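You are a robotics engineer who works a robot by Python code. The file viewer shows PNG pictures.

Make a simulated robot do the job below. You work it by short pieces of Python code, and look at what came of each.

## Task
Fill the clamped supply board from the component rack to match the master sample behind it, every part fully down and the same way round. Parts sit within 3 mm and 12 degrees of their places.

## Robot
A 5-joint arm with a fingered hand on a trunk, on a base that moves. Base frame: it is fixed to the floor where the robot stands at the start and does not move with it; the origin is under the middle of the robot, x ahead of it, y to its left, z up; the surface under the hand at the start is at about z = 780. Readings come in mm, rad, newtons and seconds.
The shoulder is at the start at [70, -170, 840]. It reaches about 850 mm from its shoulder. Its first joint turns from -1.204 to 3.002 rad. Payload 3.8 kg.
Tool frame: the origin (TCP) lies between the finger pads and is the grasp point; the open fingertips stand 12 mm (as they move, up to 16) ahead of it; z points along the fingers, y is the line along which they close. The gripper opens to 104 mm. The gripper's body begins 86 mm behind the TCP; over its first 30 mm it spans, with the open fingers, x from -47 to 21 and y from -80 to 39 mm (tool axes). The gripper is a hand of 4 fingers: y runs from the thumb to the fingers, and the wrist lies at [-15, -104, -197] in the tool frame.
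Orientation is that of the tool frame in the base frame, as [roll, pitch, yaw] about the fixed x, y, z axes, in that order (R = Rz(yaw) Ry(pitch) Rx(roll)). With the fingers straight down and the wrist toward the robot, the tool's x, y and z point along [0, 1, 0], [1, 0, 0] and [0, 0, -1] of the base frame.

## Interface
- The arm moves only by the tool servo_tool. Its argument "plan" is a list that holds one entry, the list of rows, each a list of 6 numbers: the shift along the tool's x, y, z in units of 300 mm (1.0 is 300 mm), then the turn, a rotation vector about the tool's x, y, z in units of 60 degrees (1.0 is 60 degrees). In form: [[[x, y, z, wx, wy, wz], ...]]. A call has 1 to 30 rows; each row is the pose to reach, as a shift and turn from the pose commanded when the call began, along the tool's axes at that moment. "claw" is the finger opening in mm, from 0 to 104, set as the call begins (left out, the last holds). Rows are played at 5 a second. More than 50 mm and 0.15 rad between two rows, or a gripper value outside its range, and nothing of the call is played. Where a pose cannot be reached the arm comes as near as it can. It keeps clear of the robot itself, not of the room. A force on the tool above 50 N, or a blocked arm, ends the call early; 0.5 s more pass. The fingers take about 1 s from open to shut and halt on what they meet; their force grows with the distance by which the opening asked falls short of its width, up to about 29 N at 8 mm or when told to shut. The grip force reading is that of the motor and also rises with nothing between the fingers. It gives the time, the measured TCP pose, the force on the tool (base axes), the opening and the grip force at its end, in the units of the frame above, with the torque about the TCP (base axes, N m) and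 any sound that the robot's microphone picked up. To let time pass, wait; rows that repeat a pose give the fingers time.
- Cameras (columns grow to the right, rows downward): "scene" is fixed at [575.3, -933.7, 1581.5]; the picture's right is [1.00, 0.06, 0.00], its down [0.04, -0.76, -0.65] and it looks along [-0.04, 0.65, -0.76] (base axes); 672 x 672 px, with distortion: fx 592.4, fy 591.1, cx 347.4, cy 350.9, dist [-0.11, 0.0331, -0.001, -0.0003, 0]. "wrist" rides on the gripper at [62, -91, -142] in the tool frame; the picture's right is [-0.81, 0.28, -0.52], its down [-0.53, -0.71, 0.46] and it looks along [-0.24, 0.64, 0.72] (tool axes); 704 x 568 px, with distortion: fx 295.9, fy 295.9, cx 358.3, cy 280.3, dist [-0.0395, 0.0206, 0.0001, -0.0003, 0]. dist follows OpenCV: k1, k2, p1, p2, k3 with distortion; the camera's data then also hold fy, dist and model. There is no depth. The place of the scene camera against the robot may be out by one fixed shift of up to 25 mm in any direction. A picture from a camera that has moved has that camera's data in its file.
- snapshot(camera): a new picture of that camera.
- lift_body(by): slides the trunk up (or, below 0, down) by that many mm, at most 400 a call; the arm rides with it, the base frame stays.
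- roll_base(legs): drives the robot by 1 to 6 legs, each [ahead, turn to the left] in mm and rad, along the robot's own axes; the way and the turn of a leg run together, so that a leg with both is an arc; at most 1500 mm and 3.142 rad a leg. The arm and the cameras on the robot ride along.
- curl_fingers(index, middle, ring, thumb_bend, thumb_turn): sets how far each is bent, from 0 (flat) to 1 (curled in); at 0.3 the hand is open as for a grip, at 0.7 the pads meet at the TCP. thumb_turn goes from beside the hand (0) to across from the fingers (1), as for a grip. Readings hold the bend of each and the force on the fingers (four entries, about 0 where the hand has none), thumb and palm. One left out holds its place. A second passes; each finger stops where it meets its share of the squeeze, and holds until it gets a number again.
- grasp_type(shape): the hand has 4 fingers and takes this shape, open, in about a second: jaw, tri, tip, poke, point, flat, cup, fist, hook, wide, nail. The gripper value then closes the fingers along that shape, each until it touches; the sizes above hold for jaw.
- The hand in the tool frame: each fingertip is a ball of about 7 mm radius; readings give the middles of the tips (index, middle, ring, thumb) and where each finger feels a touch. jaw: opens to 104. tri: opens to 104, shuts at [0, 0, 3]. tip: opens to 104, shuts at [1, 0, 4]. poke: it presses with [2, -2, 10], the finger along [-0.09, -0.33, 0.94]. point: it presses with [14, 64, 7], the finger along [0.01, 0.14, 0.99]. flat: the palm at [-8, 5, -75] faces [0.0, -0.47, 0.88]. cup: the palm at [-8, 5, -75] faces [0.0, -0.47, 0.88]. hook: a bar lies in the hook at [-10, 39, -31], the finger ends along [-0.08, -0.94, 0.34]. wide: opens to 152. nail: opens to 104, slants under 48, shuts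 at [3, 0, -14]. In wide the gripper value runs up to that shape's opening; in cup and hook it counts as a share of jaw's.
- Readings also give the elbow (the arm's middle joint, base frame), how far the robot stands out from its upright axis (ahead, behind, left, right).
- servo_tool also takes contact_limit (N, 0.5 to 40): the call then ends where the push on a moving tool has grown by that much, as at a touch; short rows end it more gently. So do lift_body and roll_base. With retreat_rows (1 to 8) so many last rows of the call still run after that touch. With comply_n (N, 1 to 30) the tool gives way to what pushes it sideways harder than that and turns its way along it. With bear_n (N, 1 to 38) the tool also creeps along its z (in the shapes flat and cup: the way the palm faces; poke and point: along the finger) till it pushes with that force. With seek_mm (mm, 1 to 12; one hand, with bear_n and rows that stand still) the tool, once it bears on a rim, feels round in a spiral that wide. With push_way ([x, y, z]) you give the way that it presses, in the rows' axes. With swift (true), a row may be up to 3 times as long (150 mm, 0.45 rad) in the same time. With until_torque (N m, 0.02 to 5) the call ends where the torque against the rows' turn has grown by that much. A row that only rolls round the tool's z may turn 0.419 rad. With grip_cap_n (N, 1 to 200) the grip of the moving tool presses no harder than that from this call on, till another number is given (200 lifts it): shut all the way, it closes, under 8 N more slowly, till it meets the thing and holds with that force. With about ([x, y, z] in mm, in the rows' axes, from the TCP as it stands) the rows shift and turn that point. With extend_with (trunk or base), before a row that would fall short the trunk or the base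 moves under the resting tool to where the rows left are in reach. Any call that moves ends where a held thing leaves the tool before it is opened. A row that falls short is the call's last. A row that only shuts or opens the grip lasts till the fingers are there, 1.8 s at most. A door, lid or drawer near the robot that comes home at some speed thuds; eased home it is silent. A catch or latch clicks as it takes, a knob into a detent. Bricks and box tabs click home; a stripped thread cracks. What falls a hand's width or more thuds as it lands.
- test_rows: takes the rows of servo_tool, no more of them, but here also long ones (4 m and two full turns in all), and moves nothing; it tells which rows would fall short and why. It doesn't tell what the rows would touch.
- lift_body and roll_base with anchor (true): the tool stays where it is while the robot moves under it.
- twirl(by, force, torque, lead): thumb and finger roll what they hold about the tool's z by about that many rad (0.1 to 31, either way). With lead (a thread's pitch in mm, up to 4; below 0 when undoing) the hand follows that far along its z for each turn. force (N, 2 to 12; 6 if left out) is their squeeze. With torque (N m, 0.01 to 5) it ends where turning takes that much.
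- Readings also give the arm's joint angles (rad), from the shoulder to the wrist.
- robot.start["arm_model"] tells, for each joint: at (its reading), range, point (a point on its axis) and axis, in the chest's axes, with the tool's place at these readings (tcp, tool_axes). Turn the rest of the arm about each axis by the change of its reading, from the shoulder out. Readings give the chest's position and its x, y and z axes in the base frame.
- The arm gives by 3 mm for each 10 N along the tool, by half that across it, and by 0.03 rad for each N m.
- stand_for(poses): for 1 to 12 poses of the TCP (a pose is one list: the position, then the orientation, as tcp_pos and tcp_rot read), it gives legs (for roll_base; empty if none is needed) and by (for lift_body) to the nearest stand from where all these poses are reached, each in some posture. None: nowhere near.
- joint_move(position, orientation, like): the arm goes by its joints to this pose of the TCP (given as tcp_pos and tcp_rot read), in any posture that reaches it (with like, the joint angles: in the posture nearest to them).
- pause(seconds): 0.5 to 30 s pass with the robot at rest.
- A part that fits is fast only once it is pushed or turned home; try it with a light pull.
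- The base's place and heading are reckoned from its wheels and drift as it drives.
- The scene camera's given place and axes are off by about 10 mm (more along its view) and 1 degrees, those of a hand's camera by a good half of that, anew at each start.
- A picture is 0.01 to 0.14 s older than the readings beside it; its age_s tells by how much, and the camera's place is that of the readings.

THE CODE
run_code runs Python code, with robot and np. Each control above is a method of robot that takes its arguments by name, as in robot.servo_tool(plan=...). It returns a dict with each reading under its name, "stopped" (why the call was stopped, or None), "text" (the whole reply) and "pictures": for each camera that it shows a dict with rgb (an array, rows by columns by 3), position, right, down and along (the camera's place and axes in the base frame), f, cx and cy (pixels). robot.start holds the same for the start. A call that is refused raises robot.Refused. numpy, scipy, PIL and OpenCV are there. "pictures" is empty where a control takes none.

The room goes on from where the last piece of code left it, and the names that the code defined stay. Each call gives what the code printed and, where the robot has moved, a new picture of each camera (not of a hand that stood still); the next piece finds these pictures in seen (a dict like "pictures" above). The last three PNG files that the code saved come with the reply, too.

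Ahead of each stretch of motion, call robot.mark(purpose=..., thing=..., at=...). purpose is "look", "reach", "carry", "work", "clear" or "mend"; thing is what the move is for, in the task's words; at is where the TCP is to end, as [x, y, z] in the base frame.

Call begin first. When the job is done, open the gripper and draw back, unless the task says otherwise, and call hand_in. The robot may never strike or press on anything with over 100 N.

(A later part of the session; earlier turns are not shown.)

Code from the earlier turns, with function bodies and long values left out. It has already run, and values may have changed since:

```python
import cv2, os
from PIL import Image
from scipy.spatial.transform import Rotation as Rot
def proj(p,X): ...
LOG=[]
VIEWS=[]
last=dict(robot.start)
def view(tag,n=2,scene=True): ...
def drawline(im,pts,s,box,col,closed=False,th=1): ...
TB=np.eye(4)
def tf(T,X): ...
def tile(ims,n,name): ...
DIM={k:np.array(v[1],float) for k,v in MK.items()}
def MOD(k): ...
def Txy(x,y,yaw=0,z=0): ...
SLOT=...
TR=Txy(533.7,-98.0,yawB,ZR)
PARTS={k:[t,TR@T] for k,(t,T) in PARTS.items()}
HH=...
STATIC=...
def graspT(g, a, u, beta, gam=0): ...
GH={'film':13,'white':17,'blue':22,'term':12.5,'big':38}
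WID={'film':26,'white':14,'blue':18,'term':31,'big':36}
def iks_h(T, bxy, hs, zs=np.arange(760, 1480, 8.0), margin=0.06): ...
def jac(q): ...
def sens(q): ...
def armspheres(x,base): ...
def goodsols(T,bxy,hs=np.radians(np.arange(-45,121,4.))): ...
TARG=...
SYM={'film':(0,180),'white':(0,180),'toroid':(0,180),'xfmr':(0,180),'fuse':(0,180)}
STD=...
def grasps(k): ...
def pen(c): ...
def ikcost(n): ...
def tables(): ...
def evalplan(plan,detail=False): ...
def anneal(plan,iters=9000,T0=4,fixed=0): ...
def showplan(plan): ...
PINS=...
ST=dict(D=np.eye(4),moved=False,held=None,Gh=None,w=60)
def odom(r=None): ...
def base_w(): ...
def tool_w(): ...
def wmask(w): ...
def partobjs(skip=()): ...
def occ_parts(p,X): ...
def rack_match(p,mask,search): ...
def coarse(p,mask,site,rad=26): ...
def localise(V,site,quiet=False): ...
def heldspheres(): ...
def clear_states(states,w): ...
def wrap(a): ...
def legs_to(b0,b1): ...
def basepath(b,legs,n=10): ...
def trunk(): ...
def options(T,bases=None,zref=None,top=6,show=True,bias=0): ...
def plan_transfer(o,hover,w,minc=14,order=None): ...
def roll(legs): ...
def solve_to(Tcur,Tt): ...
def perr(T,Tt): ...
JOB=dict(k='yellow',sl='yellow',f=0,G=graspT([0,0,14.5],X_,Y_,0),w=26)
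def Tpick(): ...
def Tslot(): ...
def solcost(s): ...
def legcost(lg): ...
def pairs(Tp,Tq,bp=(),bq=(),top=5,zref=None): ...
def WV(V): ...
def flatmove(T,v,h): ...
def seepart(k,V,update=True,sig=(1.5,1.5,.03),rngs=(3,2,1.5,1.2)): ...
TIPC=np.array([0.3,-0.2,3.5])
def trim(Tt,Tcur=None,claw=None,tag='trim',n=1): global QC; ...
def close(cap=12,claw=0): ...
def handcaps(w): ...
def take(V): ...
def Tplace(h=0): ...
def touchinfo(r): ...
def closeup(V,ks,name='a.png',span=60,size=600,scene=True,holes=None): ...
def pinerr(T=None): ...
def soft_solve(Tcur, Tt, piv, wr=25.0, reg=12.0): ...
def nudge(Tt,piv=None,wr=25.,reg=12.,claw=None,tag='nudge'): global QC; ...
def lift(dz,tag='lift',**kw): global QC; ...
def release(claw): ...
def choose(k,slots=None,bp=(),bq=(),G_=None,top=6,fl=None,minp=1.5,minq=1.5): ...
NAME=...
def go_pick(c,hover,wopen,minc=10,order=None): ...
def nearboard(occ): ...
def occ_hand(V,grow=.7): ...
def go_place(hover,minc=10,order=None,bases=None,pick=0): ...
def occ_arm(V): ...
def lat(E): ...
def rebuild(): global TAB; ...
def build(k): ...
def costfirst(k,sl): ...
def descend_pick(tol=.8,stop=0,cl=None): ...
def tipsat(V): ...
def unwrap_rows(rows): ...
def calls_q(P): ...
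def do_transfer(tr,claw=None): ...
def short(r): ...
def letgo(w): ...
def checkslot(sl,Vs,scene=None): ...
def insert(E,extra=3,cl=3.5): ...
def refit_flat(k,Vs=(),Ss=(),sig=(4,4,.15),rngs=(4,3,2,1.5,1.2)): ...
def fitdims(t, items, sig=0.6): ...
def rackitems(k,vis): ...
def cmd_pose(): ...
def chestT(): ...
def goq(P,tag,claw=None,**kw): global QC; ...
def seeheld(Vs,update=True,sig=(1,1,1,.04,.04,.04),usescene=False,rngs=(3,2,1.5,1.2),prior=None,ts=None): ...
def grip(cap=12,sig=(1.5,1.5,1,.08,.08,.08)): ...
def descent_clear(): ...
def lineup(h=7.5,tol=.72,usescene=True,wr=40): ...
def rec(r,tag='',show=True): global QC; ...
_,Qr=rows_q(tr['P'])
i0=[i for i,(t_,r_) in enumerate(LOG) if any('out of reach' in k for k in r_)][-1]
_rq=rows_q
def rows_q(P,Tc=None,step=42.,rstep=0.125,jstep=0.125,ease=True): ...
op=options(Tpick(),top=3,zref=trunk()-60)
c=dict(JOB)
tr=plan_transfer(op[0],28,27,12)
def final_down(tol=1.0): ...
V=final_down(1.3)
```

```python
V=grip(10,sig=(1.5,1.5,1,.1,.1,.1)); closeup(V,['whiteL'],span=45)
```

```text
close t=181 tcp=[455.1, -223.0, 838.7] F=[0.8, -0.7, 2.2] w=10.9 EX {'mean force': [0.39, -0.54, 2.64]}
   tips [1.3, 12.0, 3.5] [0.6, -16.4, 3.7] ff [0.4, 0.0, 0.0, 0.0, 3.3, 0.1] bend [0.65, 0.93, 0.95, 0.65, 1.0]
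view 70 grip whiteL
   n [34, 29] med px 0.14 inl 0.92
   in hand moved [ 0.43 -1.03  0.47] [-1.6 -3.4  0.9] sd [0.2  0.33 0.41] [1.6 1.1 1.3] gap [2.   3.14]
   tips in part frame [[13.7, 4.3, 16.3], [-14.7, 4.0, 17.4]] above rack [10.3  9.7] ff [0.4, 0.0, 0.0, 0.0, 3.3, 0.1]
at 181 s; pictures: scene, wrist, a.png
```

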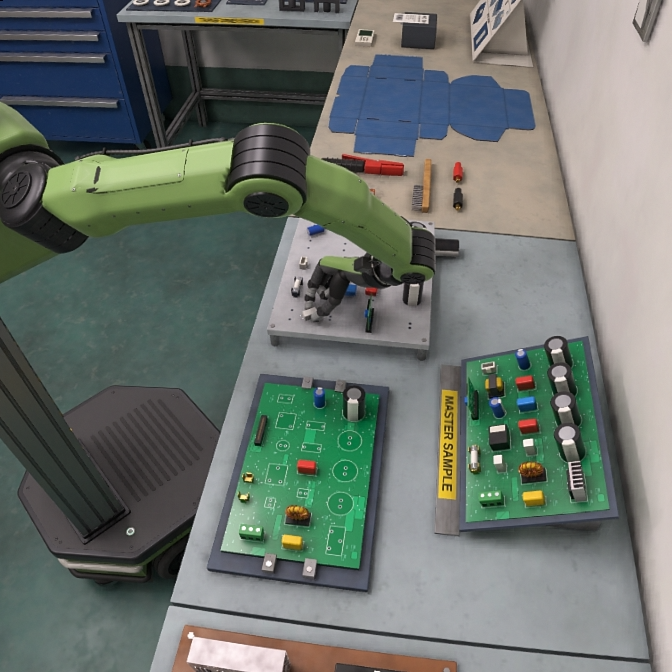

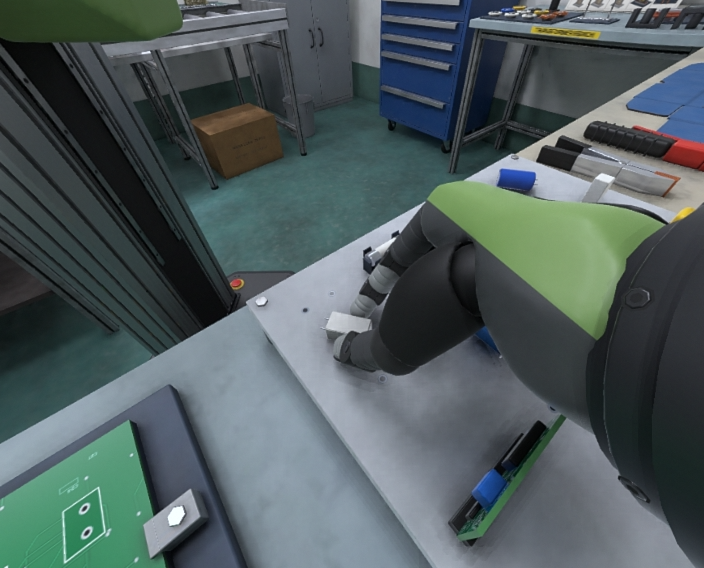

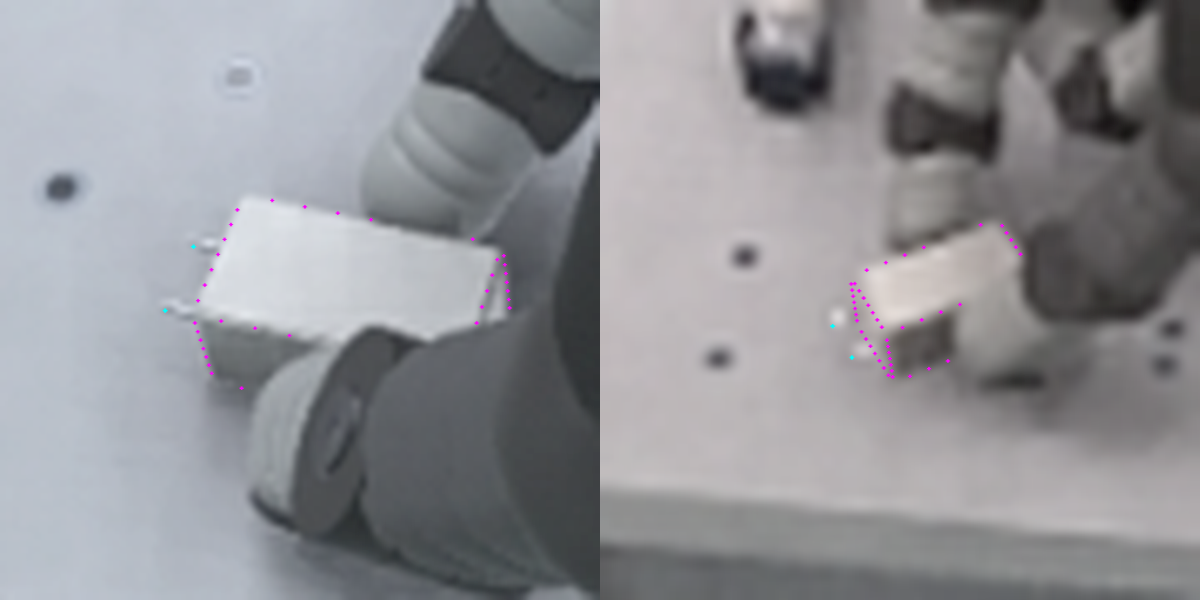

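```python
r=rec(robot.servo_tool(plan=[[[0]*6]*3],claw=0,grip_cap_n=14),'squeeze'); print(r['fingertips'][0],r['fingertips'][3],r['finger forces'],r['grip_force'],r.get('touch'))
V=view('grip whiteL'); localise(V,'rack',True); seeheld([V],True,usescene=True,sig=(1.5,1.5,1,.1,.1,.1)); tipsat(V); closeup(V,['whiteL'],span=45)
```

```text
squeeze t=182 tcp=[454.7, -223.1, 838.3] F=[-1.0, -0.2, 1.0] w=11.0 EX {'mean force': [0.28, -0.46, 1.58]}
[0.9, 11.7, 4.2] [1.6, -14.1, 2.9] [6.2, 0.0, 0.0, 0.0, 7.3, 0.1] 6.4 [[0.2, 6.0, 3.2], None, None, [0.5, -8.8, 4.9]]
view 71 grip whiteL
   n [34, 35] med px 0.17 inl 0.83
   in hand moved [ 0.02  0.57 -0.29] [ 0.4  0.6 -1.1] sd [0.2  0.34 0.4 ] [1.7 1.2 1.4] gap [1.13 1.4 ]
   tips in part frame [[12.8, 3.2, 16.2], [-13.0, 5.1, 16.6]] above rack [ 9.2 10.5] ff [6.2, 0.0, 0.0, 0.0, 7.3, 0.1]
at 183 s; pictures: scene, wrist, a.png
```

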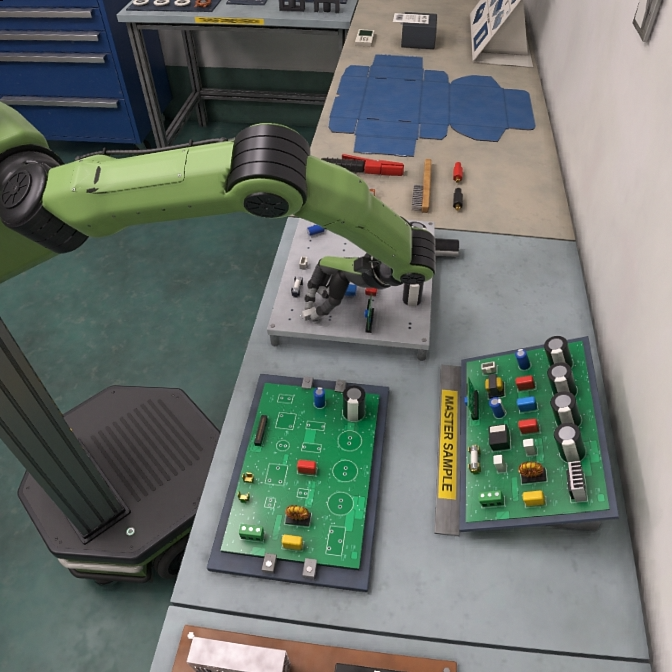

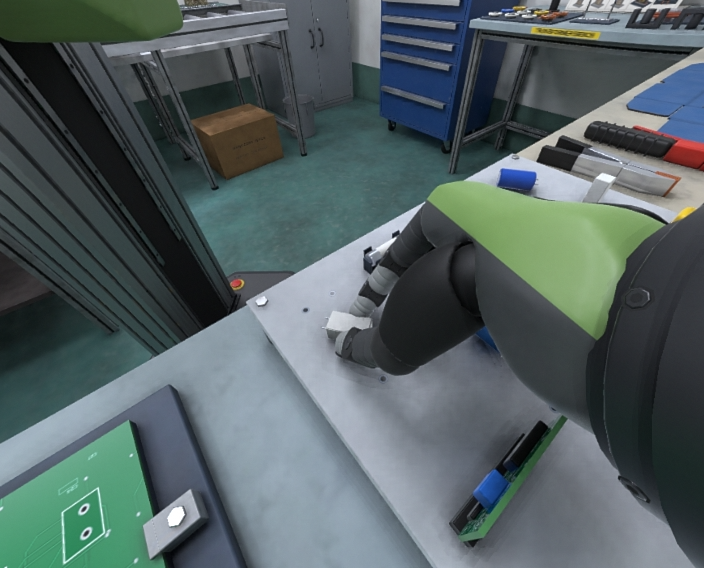

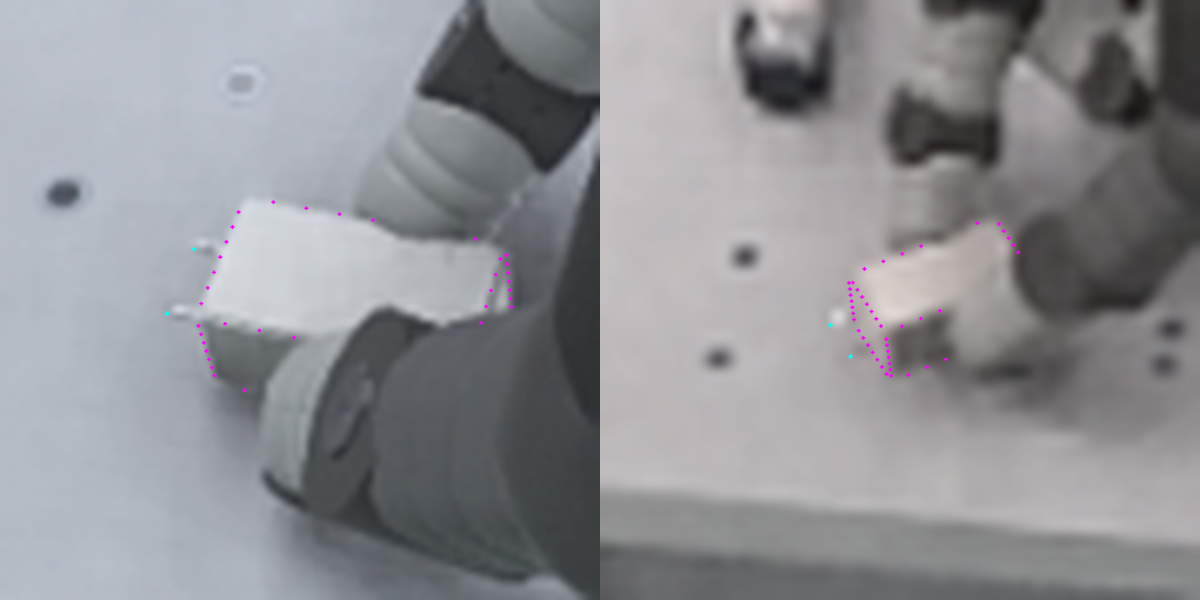

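```python
def checkhold():
    ff=last['finger forces']
    if ST['held'] and min(ff[0],ff[4])<1.5: raise RuntimeError('hold lost %s'%ff)
def do_transfer(tr,claw=None):
    if abs(tr['zt']-trunk())>4:
        if lift(tr['zt']-trunk())['stopped']: raise RuntimeError('lift stopped')
    checkhold()
    def rl():
        roll(tr['o']['legs'])
        if last['stopped']: raise RuntimeError('roll stopped')
    if tr['od']=='ba': rl()
    goq(tr['P'],'arm',claw); checkhold()
    if tr['od']=='ab': rl()
V=go_place(22); print(last['fingertips'][0],last['fingertips'][3],last['finger forces']); seeheld([V],True,usescene=True,sig=(1.5,1.5,1.5,.1,.1,.1)); pinerr(); closeup(V,['whiteL'],span=50,holes=True)
```

```text
0 c8.3 base [ -62. -233.] h33 q [-0.45  1.14  2.07 -1.77  0.78] z1166 dq0.054 dz15 [[0.0, -0.23]]
1 c8.4 base [ -62. -233.] h36 q [-0.55  1.15  2.01 -1.71  0.9 ] z1194 dq0.053 dz14 [[0.0, -0.18]]
transfer: trunk +140 to 1238, hover 72, order ba, clear (15.7, 'bigB', 31) rows 27 max tcp z 979
lift t=185 tcp=[454.5, -223.1, 976.5] F=[0.3, -0.3, 0.8] w=11.0
roll t=186 tcp=[442.1, -341.6, 977.6] F=[-1.0, -0.1, 0.3] w=9.6
arm t=192 tcp=[472.7, -545.3, 890.7] F=[0.5, 0.0, -1.2] w=9.5
view 72 hover slot whiteC
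loc: rack 0 board 169 med 0.11 px; shift [-1.6 -3.6  0.3] rot [-0.   -0.03 -0.38] tcp [ 481.3 -544.4  891.1]
[0.9, 11.7, 4.2] [2.1, -12.5, 3.1] [6.1, 0.0, 0.0, 0.1, 6.1, 0.0]
   n [31, 44] med px 0.21 inl 0.93
   in hand moved [ 0.3  -0.35 -0.18] [0.6 3.3 3.6] sd [0.13 0.19 0.19] [1.2 0.9 1. ] gap [ 1.44 -0.47]
   pins off (slot frame) [[-0.23, 2.47, 70.83], [-0.25, 2.12, 71.13]] tilt/yaw [ 3.3 -2.4 -2.5]
at 192 s; pictures: scene, wrist, a.png
```

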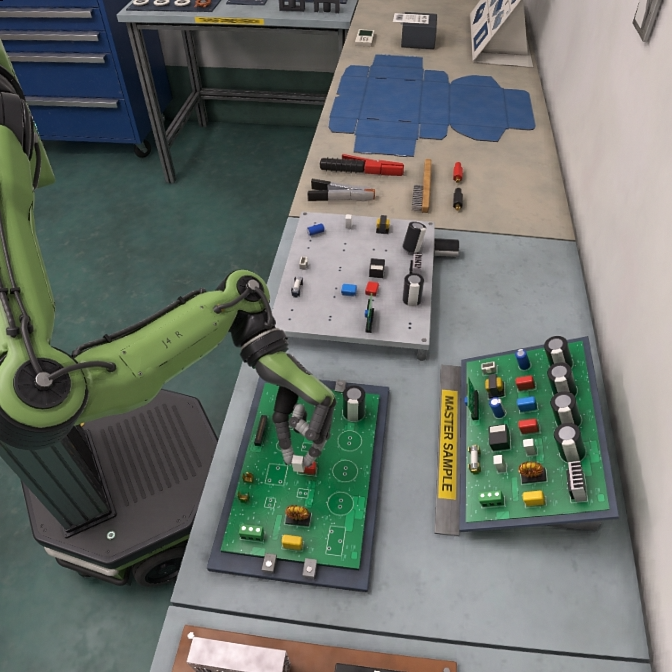

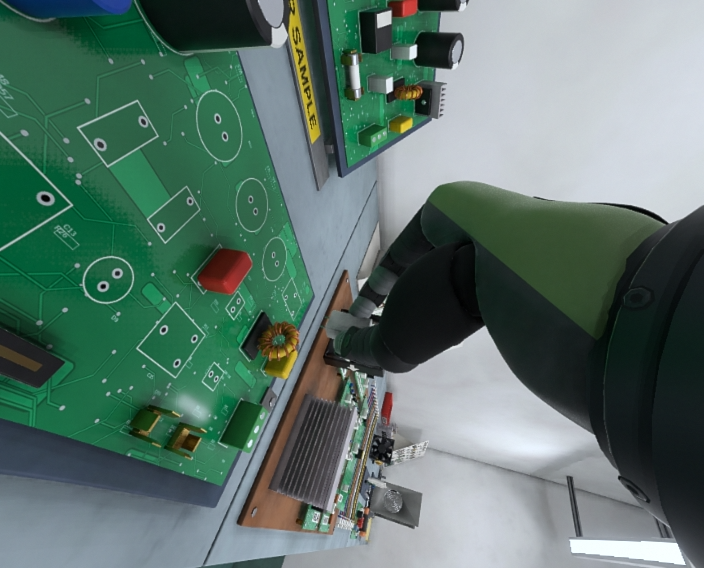

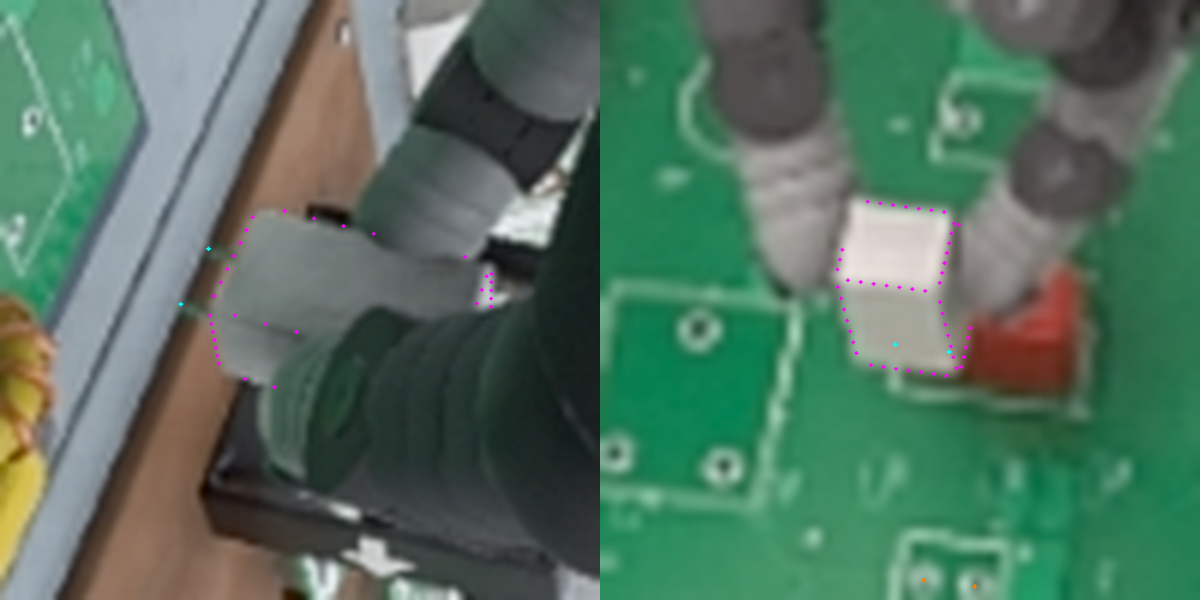

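```python
def lineup(h=7.5,tol=.72,usescene=True,wr=50,sig=(.5,.5,.4,.02,.025,.025)):
    assert descent_clear()>JOB.get('minq',1)
    dz=nudge(Tplace(h),wr=wr); lift(dz,'down'); checkhold(); V=view('over '+JOB['sl']); localise(V,'board'); seeheld([V],True,sig=sig,usescene=usescene); E=pinerr()
    for it in range(3):
        if lat(E)<tol: break
        yaw=np.linalg.norm(E[:,:2]-E[:,:2].mean(0),axis=1).max()
        nudge(Tplace(h),wr=30 if yaw>.35 else 6); V=view('over '+JOB['sl']); localise(V,'board',True); E=pinerr()
    return V,E
V,E=lineup()
if lat(E)<.8: V,E=insert(E,cl=3)
closeup(V,['whiteL'],span=50,holes=True)
```

```text
descent clearance {'redA': 11.9}
nudge dq [-5.4, 18.1, 13.9, -7.2, -67.0] got [-5.0, 20.0, 12.0, -4.0, -65.0] dz -72.1 F [0.6, 0.5, -0.3] 
down t=194 tcp=[473.6, -544.0, 827.5] F=[0.1, -0.1, -0.2] w=10.1
view 73 over whiteC
loc: rack 0 board 117 med 0.16 px; shift [ 0.6 -0.8  0.2] rot [-0.05 -0.02  0.02] tcp [ 482.3 -544.5  827.2]
   n [28, 29] med px 0.16 inl 0.96
   in hand moved [-0.42 -0.05  0.04] [-0.1 -1.  -1. ] sd [0.12 0.18 0.18] [0.9 0.8 0.9] gap [ 1.49 -0.52]
   pins off (slot frame) [[-0.07, 0.26, 7.76], [-0.08, 0.35, 7.71]] tilt/yaw [-0.5  0.4  0.7]
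insert t=196 tcp=[472.9, -544.2, 819.9] F=[-0.5, -0.3, 0.8] w=10.1 STOPPED: the force on the tool changed by as much as was asked; the commanded p
view 74 in whiteC
   pins off (slot frame) [[0.49, 0.19, -0.3], [0.49, 0.29, -0.34]] tilt/yaw [-0.7  0.2  0.7]
   n [14, 23] med px 0.09 inl 1.00
   in hand moved [-0.37 -0.43 -0.56] [ 0.8 -0.6 -1.2] sd [0.18 0.24 0.29] [1.4 1.3 1.1] gap [0.75 0.41]
at 196 s; pictures: scene, wrist, a.png
```

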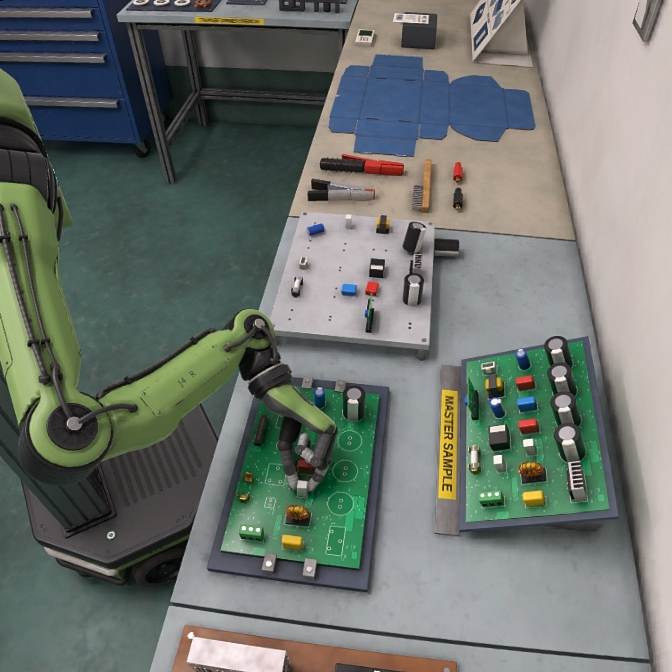

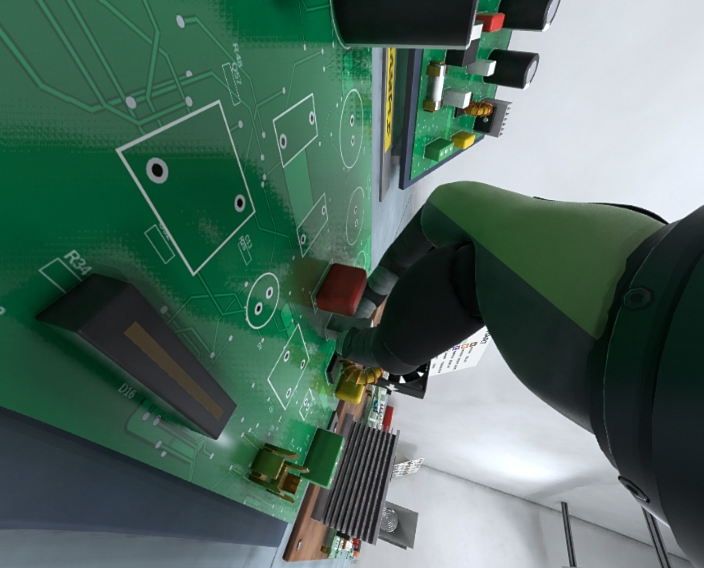

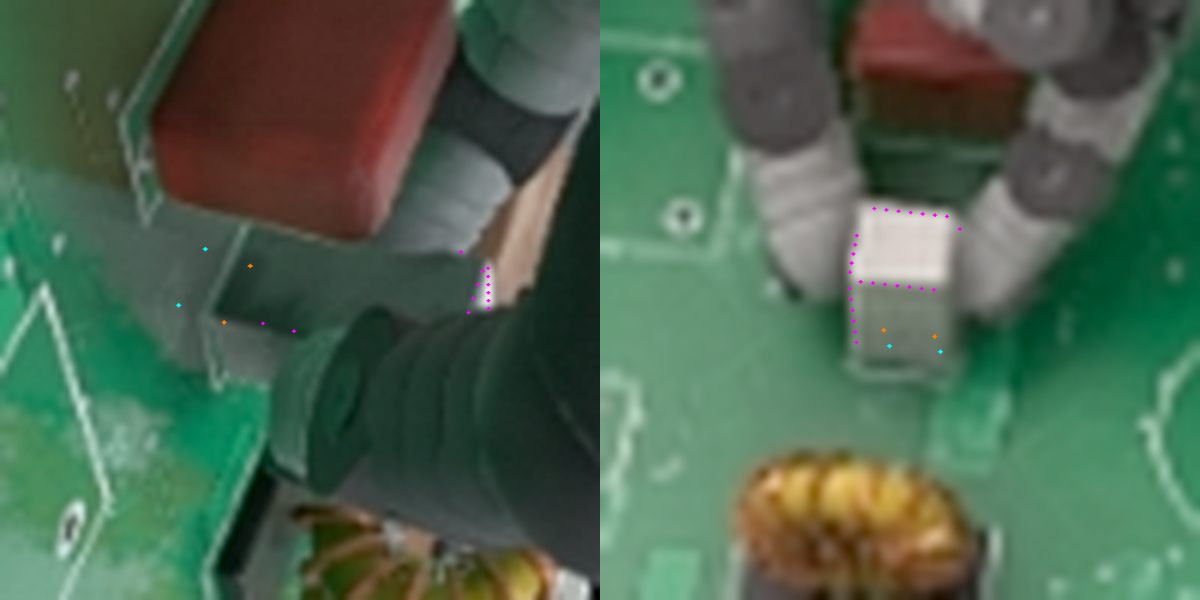

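```python
V=letgo(23)
def crop_at(p,X,span,size=330,pts=None,lines=None,gam=.7):
    c=proj(p,X)[0].astype(int); box=(c[0]-span,c[1]-span,c[0]+span,c[1]+span); s=size/(2*span)
    im=np.array(Image.fromarray(p['rgb']).crop(box).resize((size,size),Image.LANCZOS)); im=(255*(im/255.)**gam).astype(np.uint8)
    for L in (lines or []): drawline(im,proj(p,L),s,box,(255,0,255))
    if pts is not None:
        for u in proj(p,pts): q=((u+.5-box[:2])*s-.5)*16; cv2.circle(im,(int(q[0]),int(q[1])),24,(0,255,255),-1,cv2.LINE_AA,4)
    return im
Tf=TB@SLOT['fuse'][1]; print(SLOT['fuse'][1][:2,3],SLOT['card'][1][:2,3],DIM['fuse'])
ims=[crop_at(WV(VIEWS[i]),tf(Tf,[0,0,8]),sp,440) for i,sp in((7,55),(14,65),(43,60),(72,55))]
Tr=PARTS['fuse'][1]
ims+=[crop_at(WV(VIEWS[i]),tf(Tr,[0,0,8]),sp,440) for i,sp in((41,55),(49 if False else 20,55))]
tile(ims,3,'a.png')
```

```text
open t=198 tcp=[473.1, -544.4, 819.7] F=[0.7, -0.5, 1.2] w=21.8 EX {'mean force': [0.0, -0.13, 0.32]}
view 75 released whiteC
whiteC vs master place: mm [0.  0.2 0.2] deg [0.2 0.9 1.5] sd [0.2 0.2 0.1]
[-79.42 -45.88] [-80.8   54.02] [10.64  4.8  19.02 10.22]
at 198 s; pictures: scene, wrist, a.png
```

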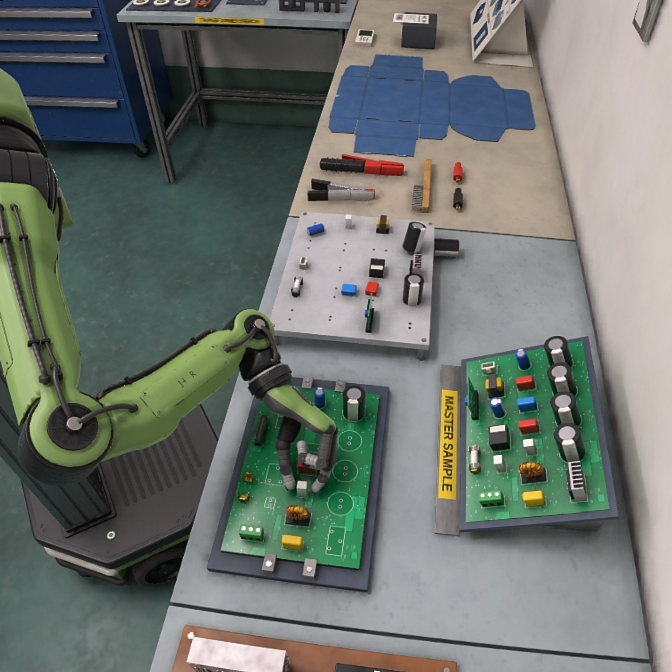

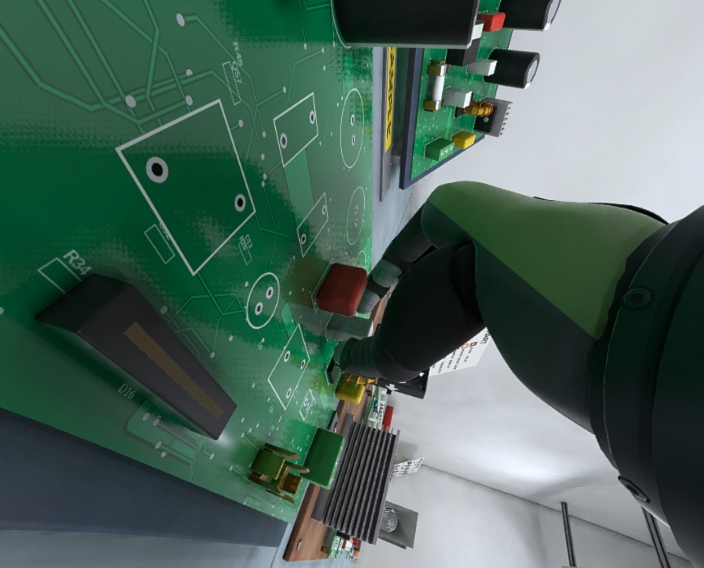

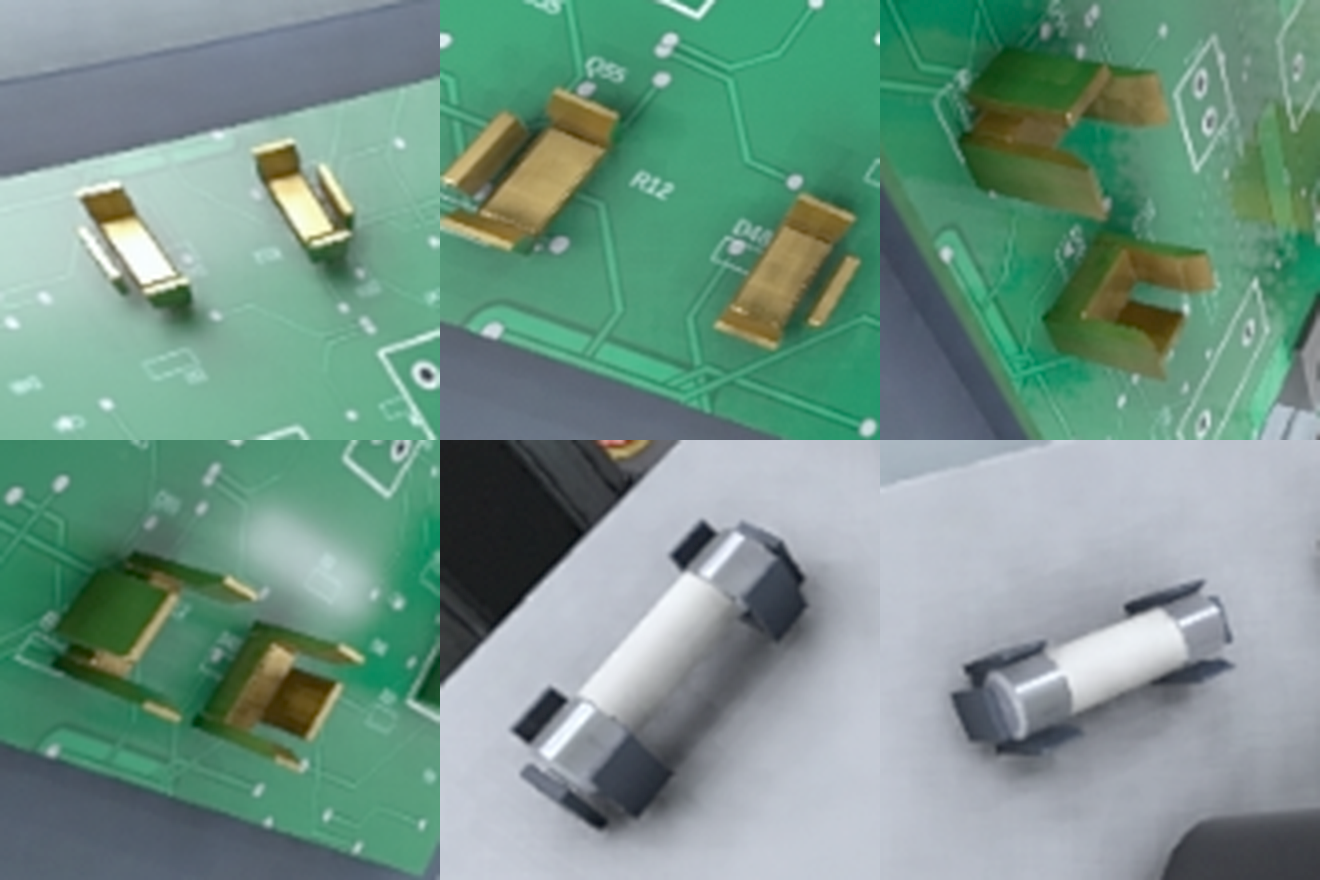

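```python
import inspect, types
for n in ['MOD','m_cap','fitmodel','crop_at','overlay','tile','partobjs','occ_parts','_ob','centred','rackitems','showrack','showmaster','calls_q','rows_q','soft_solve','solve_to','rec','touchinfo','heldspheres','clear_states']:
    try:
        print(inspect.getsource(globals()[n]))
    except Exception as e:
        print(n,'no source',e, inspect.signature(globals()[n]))
print(SYM,TARG,NAME)
for s,(t,T) in SLOT.items(): print(s,t,T[:3,3].round(1),np.degrees(np.arctan2(T[1,0],T[0,0])).round(1))
for k,(t,T) in PARTS.items(): 
    L=np.linalg.inv(TR)@T
    print(k,t,L[:3,3].round(1),Rot.from_matrix(L[:3,:3]).as_euler('xyz',degrees=True).round(1))
```

```text
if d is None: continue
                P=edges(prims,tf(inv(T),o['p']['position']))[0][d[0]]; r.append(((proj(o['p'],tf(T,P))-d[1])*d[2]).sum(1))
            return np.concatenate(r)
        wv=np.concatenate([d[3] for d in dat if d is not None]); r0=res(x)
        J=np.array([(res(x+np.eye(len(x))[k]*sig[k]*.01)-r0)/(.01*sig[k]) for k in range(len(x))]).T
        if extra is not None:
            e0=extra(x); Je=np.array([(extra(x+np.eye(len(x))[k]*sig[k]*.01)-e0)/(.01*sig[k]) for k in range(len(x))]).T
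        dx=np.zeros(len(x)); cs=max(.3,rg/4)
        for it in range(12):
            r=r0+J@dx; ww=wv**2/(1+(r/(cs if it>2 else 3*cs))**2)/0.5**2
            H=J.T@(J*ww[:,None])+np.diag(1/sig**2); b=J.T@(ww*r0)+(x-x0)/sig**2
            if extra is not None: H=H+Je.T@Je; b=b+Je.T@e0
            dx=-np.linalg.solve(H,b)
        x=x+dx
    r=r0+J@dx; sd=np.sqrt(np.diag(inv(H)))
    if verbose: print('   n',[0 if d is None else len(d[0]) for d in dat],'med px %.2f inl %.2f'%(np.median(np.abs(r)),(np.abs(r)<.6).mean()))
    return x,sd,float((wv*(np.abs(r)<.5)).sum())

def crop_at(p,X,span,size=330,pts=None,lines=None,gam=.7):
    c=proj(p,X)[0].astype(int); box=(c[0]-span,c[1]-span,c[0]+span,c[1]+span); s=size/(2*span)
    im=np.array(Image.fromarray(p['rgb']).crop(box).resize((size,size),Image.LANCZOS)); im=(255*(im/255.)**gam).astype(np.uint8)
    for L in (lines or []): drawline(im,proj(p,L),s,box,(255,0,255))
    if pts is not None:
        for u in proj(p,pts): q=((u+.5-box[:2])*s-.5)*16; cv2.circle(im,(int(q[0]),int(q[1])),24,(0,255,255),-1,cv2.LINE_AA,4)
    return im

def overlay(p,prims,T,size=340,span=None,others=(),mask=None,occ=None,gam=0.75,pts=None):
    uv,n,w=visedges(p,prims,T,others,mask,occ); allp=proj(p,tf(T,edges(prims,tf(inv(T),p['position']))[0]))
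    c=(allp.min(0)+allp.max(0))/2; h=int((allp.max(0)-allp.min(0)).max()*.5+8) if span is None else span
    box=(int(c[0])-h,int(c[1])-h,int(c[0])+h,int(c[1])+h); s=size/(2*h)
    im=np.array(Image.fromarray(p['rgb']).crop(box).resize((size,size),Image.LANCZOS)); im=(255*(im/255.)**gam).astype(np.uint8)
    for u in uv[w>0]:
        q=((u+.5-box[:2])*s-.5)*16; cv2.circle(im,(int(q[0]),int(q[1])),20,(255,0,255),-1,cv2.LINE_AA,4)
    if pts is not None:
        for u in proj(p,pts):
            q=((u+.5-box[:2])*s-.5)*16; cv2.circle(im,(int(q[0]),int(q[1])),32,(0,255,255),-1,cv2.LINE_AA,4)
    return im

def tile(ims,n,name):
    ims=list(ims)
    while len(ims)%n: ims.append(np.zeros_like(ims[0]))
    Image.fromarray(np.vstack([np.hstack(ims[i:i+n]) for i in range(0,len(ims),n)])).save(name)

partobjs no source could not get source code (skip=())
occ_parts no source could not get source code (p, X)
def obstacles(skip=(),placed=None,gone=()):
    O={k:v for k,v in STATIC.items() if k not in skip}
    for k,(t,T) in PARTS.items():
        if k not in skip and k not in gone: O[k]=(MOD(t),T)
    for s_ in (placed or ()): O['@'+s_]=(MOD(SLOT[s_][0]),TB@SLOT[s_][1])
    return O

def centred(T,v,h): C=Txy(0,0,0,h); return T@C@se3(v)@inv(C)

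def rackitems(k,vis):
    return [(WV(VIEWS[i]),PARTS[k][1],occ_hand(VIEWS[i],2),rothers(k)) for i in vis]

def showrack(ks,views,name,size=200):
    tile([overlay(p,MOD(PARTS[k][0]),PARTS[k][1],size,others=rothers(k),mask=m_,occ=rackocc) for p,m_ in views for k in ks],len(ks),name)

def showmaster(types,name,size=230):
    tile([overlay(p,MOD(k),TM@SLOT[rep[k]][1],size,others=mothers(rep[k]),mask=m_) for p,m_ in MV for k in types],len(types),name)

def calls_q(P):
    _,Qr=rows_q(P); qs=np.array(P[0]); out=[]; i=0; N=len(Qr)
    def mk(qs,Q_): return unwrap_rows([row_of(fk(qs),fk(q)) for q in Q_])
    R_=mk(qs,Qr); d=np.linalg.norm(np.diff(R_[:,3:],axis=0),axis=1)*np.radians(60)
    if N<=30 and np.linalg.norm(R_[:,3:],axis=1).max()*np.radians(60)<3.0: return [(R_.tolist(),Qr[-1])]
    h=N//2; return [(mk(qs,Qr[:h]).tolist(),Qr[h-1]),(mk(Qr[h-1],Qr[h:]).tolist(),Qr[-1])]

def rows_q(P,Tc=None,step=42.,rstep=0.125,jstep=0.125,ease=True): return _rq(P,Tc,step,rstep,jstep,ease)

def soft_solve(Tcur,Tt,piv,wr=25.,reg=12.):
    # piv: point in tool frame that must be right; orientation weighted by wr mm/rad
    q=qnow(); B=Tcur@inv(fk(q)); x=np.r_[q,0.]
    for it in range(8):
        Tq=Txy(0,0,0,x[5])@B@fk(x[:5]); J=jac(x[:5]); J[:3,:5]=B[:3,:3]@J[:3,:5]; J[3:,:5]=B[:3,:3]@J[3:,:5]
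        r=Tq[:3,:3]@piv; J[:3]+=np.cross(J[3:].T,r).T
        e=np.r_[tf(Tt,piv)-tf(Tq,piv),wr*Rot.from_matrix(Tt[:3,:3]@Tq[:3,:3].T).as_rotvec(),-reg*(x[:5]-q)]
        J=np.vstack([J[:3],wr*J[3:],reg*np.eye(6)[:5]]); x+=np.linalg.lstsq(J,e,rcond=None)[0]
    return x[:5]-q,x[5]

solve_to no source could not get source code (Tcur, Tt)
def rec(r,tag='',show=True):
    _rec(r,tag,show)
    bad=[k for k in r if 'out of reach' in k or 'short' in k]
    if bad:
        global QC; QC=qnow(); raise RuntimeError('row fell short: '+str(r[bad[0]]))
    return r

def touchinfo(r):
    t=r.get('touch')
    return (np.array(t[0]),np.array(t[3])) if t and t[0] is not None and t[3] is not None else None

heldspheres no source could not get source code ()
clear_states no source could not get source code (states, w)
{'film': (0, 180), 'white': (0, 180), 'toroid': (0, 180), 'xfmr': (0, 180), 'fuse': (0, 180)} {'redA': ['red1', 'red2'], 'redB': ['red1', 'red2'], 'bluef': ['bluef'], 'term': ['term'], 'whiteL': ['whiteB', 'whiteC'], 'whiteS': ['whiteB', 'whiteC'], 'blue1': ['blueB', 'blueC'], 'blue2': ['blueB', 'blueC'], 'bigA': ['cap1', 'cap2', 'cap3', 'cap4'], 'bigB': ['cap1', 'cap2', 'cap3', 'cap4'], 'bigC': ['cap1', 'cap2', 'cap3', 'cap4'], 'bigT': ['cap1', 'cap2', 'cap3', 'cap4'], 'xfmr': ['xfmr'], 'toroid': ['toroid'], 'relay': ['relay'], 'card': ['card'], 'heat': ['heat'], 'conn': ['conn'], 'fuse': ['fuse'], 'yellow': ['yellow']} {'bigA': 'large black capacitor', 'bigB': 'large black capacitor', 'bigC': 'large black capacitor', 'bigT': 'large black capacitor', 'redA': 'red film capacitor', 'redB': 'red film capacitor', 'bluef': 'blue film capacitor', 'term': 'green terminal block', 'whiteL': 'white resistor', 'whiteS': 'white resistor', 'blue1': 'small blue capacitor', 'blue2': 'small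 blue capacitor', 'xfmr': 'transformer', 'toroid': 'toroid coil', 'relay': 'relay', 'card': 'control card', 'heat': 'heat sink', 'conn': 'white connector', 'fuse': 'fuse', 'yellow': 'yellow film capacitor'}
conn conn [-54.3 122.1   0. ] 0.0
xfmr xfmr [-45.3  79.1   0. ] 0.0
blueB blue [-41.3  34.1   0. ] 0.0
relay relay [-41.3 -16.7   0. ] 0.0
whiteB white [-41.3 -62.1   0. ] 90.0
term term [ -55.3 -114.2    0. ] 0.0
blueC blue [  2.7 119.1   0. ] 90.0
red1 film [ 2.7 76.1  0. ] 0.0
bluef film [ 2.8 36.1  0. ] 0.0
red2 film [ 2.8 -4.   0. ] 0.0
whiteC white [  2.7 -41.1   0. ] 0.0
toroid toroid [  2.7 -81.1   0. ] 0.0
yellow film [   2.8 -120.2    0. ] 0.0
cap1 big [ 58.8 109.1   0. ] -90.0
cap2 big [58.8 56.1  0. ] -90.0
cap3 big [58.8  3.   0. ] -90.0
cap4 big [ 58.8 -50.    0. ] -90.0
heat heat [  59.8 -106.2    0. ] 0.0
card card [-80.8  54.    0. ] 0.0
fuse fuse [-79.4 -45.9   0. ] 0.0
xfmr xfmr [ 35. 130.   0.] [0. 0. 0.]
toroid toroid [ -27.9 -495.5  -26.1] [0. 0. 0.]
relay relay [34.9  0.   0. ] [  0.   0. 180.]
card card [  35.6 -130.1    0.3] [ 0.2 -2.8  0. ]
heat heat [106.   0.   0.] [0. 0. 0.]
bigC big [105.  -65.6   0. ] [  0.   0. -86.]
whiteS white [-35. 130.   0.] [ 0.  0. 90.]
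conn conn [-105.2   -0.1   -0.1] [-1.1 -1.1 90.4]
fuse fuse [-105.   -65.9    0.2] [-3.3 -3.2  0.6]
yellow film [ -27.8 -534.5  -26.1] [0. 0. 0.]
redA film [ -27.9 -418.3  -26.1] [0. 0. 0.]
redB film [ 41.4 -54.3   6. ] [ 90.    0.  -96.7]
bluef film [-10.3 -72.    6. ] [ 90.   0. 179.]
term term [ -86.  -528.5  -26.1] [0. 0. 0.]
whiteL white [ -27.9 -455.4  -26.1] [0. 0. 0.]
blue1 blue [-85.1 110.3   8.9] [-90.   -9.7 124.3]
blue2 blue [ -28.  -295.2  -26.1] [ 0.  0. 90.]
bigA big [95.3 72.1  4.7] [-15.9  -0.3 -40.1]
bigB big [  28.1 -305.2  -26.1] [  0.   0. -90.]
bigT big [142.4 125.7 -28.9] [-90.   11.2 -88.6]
at 198 s; pictures: none, as the robot has not moved
```

```python
print(STD, WID, HH, GH, PINS, TIPC)
for t in ['fuse','card','relay','heat','conn','xfmr']: print(t,MOD(t))
print({k:v[0] for k,v in STATIC.items() if k in('rackclips','socket')}, list(STATIC))
V=view('now')
Image.fromarray(V['s']['rgb']).resize((1008,1008),Image.LANCZOS).save('a.png'); Image.fromarray(V['w']['rgb']).save('b.png')
print([(i,v['tag']) for i,v in enumerate(VIEWS)])
```

```text
{'film': [(array([1., 0., 0.]), 26, 15, 0), (array([0., 1., 0.]), 12, 15, 0)], 'white': [(array([1., 0., 0.]), 14, 20, 0), (array([0., 1., 0.]), 12, 20, 0)], 'conn': [(array([1., 0., 0.]), 22, 10, 0)], 'relay': [(array([1., 0., 0.]), 26.7, 14.5, 0), (array([0., 1., 0.]), 30, 14.5, 0)], 'xfmr': [(array([0., 1., 0.]), 27.7, 20, 0), (array([1., 0., 0.]), 25, 16, 0)], 'toroid': [(array([0., 1., 0.]), 10, 20, 0)], 'heat': [(array([0., 1., 0.]), 40, 33, 2.5)], 'card': [(array([1., 0., 0.]), 1.6, 36.5, 0)], 'fuse': [(array([1., 0., 0.]), 9.6, 10.6, 0)], 'big': [(array([1., 0., 0.]), 35, 42, 0), (array([0.5 , 0.87, 0.  ]), 35, 42, 0), (array([0., 1., 0.]), 35, 42, 0), (array([-0.5 ,  0.87,  0.  ]), 35, 42, 0)]} {'film':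 26, 'white': 14, 'blue': 18, 'term': 31, 'big': 36} {'big': 25, 'blue': 16, 'film': 10, 'white': 13, 'relay': 10, 'term': 10, 'conn': 7, 'xfmr': 13, 'toroid': 18, 'heat': 20, 'card': 25, 'fuse': 10.6} {'film': 13, 'white': 17, 'blue': 22, 'term': 12.5, 'big': 38} {'film': [(-11.25, 0), (11.25, 0)], 'white': [(-3.75, 0), (3.75, 0)], 'blue': [(-3.75, 0), (3.75, 0)], 'big': [(-5, 0), (5, 0)], 'term': [(-10, 0), (10, 0)], 'conn': [(-6, 0), (6, 0)], 'toroid': [(-12, 0), (12, 0)], 'xfmr': [(-9, 9), (9, -9)], 'relay': [(np.float64(0.016694002871794567), np.float64(11.697442243336749)), (np.float64(-7.996706182042736), np.float64(-10.313326713891346)), (np.float64(8.020315588590655), np.float64(-10.31387027040677))], 'heat': [(np.float64(-7.458429258678265), np.float64(12.534218509814352)), (np.float64(6.031346590029344), np.float64(-0.03265965216174038)), (np.float64(-7.482027565492771), np.float64(-12.491666064866948))], 'card': [(0, -22), (0, 22)], 'fuse': [(0, -14), (0, 14)]} [ 0.3 -0.2  3.5]
fuse [{'t': 'cyl', 'c': array([ 0.  ,  0.  , 10.64]), 'ax': 1, 'R': np.float64(4.800216183243536), 'L': np.float64(19.022183561355604), 'r': 0.5, 'edge': True}, {'t': 'line', 'P': array([[-2.28, 10.22, 14.64],
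       [-0.76, 10.22, 14.64],
       [ 0.76, 10.22, 14.64],
       [ 2.28, 10.22, 14.64]]), 'D': array([[1., 0., 0.],
       [1., 0., 0.],
       [1., 0., 0.],
       [1., 0., 0.]]), 'n': array([0., 0., 1.]), 'edge': True}, {'t': 'line', 'P': array([[ -2.28, -10.22,  14.64],
       [ -0.76, -10.22,  14.64],
       [  0.76, -10.22,  14.64],
       [  2.28, -10.22,  14.64]]), 'D': array([[1., 0., 0.],
       [1., 0., 0.],
       [1., 0., 0.],
       [1., 0., 0.]]), 'n': array([0., 0., 1.]), 'edge': True}]
card [{'t': 'box', 'c': array([ 0. ,  0. , 25.5]), 'h': array([ 0.8, 28. , 17.5]), 'r': 0, 'edge': True}, {'t': 'box', 'c': array([ -3.9, -10.5,  22. ]), 'h': array([3.1, 4.5, 5. ]), 'r': 0, 'edge': False}, {'t': 'box', 'c': array([-2.4, 10.5, 20. ]), 'h': array([ 1.6, 10.5,  5. ]), 'r': 0, 'edge': False}]
relay [{'t': 'box', 'c': array([0.  , 0.  , 9.89]), 'h': array([13.34, 15.64,  9.89]), 'r': 0.5, 'edge': True}, {'t': 'line', 'P': array([[-7.6 ,  3.87, 19.78],
       [-5.43,  3.87, 19.78],
       [-3.26,  3.87, 19.78],
       [-1.09,  3.87, 19.78],
       [ 1.09,  3.87, 19.78],
       [ 3.26,  3.87, 19.78],
       [ 5.43,  3.87, 19.78],
       [ 7.6 ,  3.87, 19.78]]), 'D': array([[1., 0., 0.],
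       [1., 0., 0.],
       [1., 0., 0.],
       [1., 0., 0.],
       [1., 0., 0.],
       [1., 0., 0.],
       [1., 0., 0.],
       [1., 0., 0.]]), 'n': array([0., 0., 1.]), 'edge': True}]
heat [{'t': 'box', 'c': array([ 2.54,  0.  , 19.46]), 'h': array([ 7.56, 20.07, 19.46]), 'r': 0, 'edge': True}, {'t': 'box', 'c': array([-7.33,  0.  , 11.83]), 'h': array([ 2.32, 15.67, 11.59]), 'r': 0, 'edge': True}]
conn [{'t': 'box', 'c': array([0.  , 0.  , 7.09]), 'h': array([10.95,  5.58,  7.09]), 'r': 0.3, 'edge': True}, {'t': 'box', 'c': array([ 0.  , -6.84,  9.3 ]), 'h': array([3.75, 1.27, 4.46]), 'r': 0, 'edge': True}]
xfmr [{'t': 'box', 'c': array([0.  , 0.  , 0.25]), 'h': array([12.82, 13.7 ,  0.25]), 'r': 0, 'edge': True}, {'t': 'box', 'c': array([ 0.  ,  0.  , 12.91]), 'h': array([ 6.12, 13.91, 12.4 ]), 'r': 0.3, 'edge': True}, {'t': 'box', 'c': array([ 0.  ,  0.  , 14.51]), 'h': array([12.52,  9.51,  7.14]), 'r': 3, 'edge': True}]
{'socket': [{'t': 'box', 'c': array([-80.75,  54.  ,   4.5 ]), 'h': array([ 4.75, 27.  ,  4.5 ]), 'r': 0, 'edge': True}, {'t': 'box', 'c': array([-79.5, -30.5,   8.5]), 'h': array([8.5, 7.5, 8.5]), 'r': 0, 'edge': True}, {'t': 'box', 'c': array([-79.5, -61.5,   8.5]), 'h': array([8.5, 7.5, 8.5]), 'r': 0, 'edge': True}], 'rackclips': [{'t': 'box', 'c': array([-105.,  -65.,    7.]), 'h': array([ 7., 23.,  7.]), 'r': 0, 'edge': True}, {'t': 'box', 'c': array([  35. , -130. ,    4.5]), 'h': array([ 5. , 27. ,  4.5]), 'r': 0, 'edge': True}]} ['table', 'wall', 'stuff', 'rack', 'pcb', 'clamps', 'socket', 'rackclips', 'master']
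view 76 now
[(0, 'start'), (1, 'tip'), (2, 'high'), (3, 'rack A'), (4, 'rack B'), (5, 'rack C'), (6, 'master'), (7, 'board A'), (8, 'board B'), (9, 'board C'), (10, 'hover yellow'), (11, 'at yellow'), (12, 'grip yellow'), (13, 'hover yellow slot'), (14, 'over yellow holes'), (15, 'over yellow holes 2'), (16, 'yellow in'), (17, 'yellow seat'), (18, 'yellow released'), (19, 'hover bigB'), (20, 'at bigB'), (21, 'grip bigB'), (22, 'hover slot cap1'), (23, 'over cap1'), (24, 'over cap1'), (25, 'in cap1'), (26, 'seat'), (27, 'released'), (28, 'hover blue2'), (29, 'at blue2'), (30, 'grip blue2'), (31, 'mid blue2'), (32, 'hover slot blueC'), (33, 'over blueC'), (34, 'over blueC'), (35, 'over blueC'), (36, 'in blueC'), (37, 'seat'), (38, 'released blueC'), (39, 'hover term'), (40, 'at term'), (41, 'at term'), (42, 'grip term'), (43, 'hover slot term'), (44, 'over term'), (45, 'in term'), (46, 'released term'), (47, 'hover toroid'), (48, 'at toroid'), (49, 'grip toroid'), (50, 'hover slot toroid'), (51, 'over toroid'), (52, 'over toroid'), (53, 'in toroid'), (54, 'released toroid'), (55, 'hover redA'), (56, 'at redA'), (57, 'grip redA'), (58, 'hover slot red2'), (59, 'over red2'), (60, 'over red2'), (61, 'over red2'), (62, 'over red2'), (63, 'in red2'), (64, 'released red2'), (65, 'hover whiteL'), (66, 'freed'), (67, 'hover whiteL'), (68, 'at whiteL'), (69, 'at whiteL'), (70, 'grip whiteL'), (71, 'grip whiteL'), (72, 'hover slot whiteC'), (73, 'over whiteC'), (74, 'in whiteC'), (75, 'released whiteC'), (76, 'now')]
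at 198 s; pictures: a.png, b.png
```

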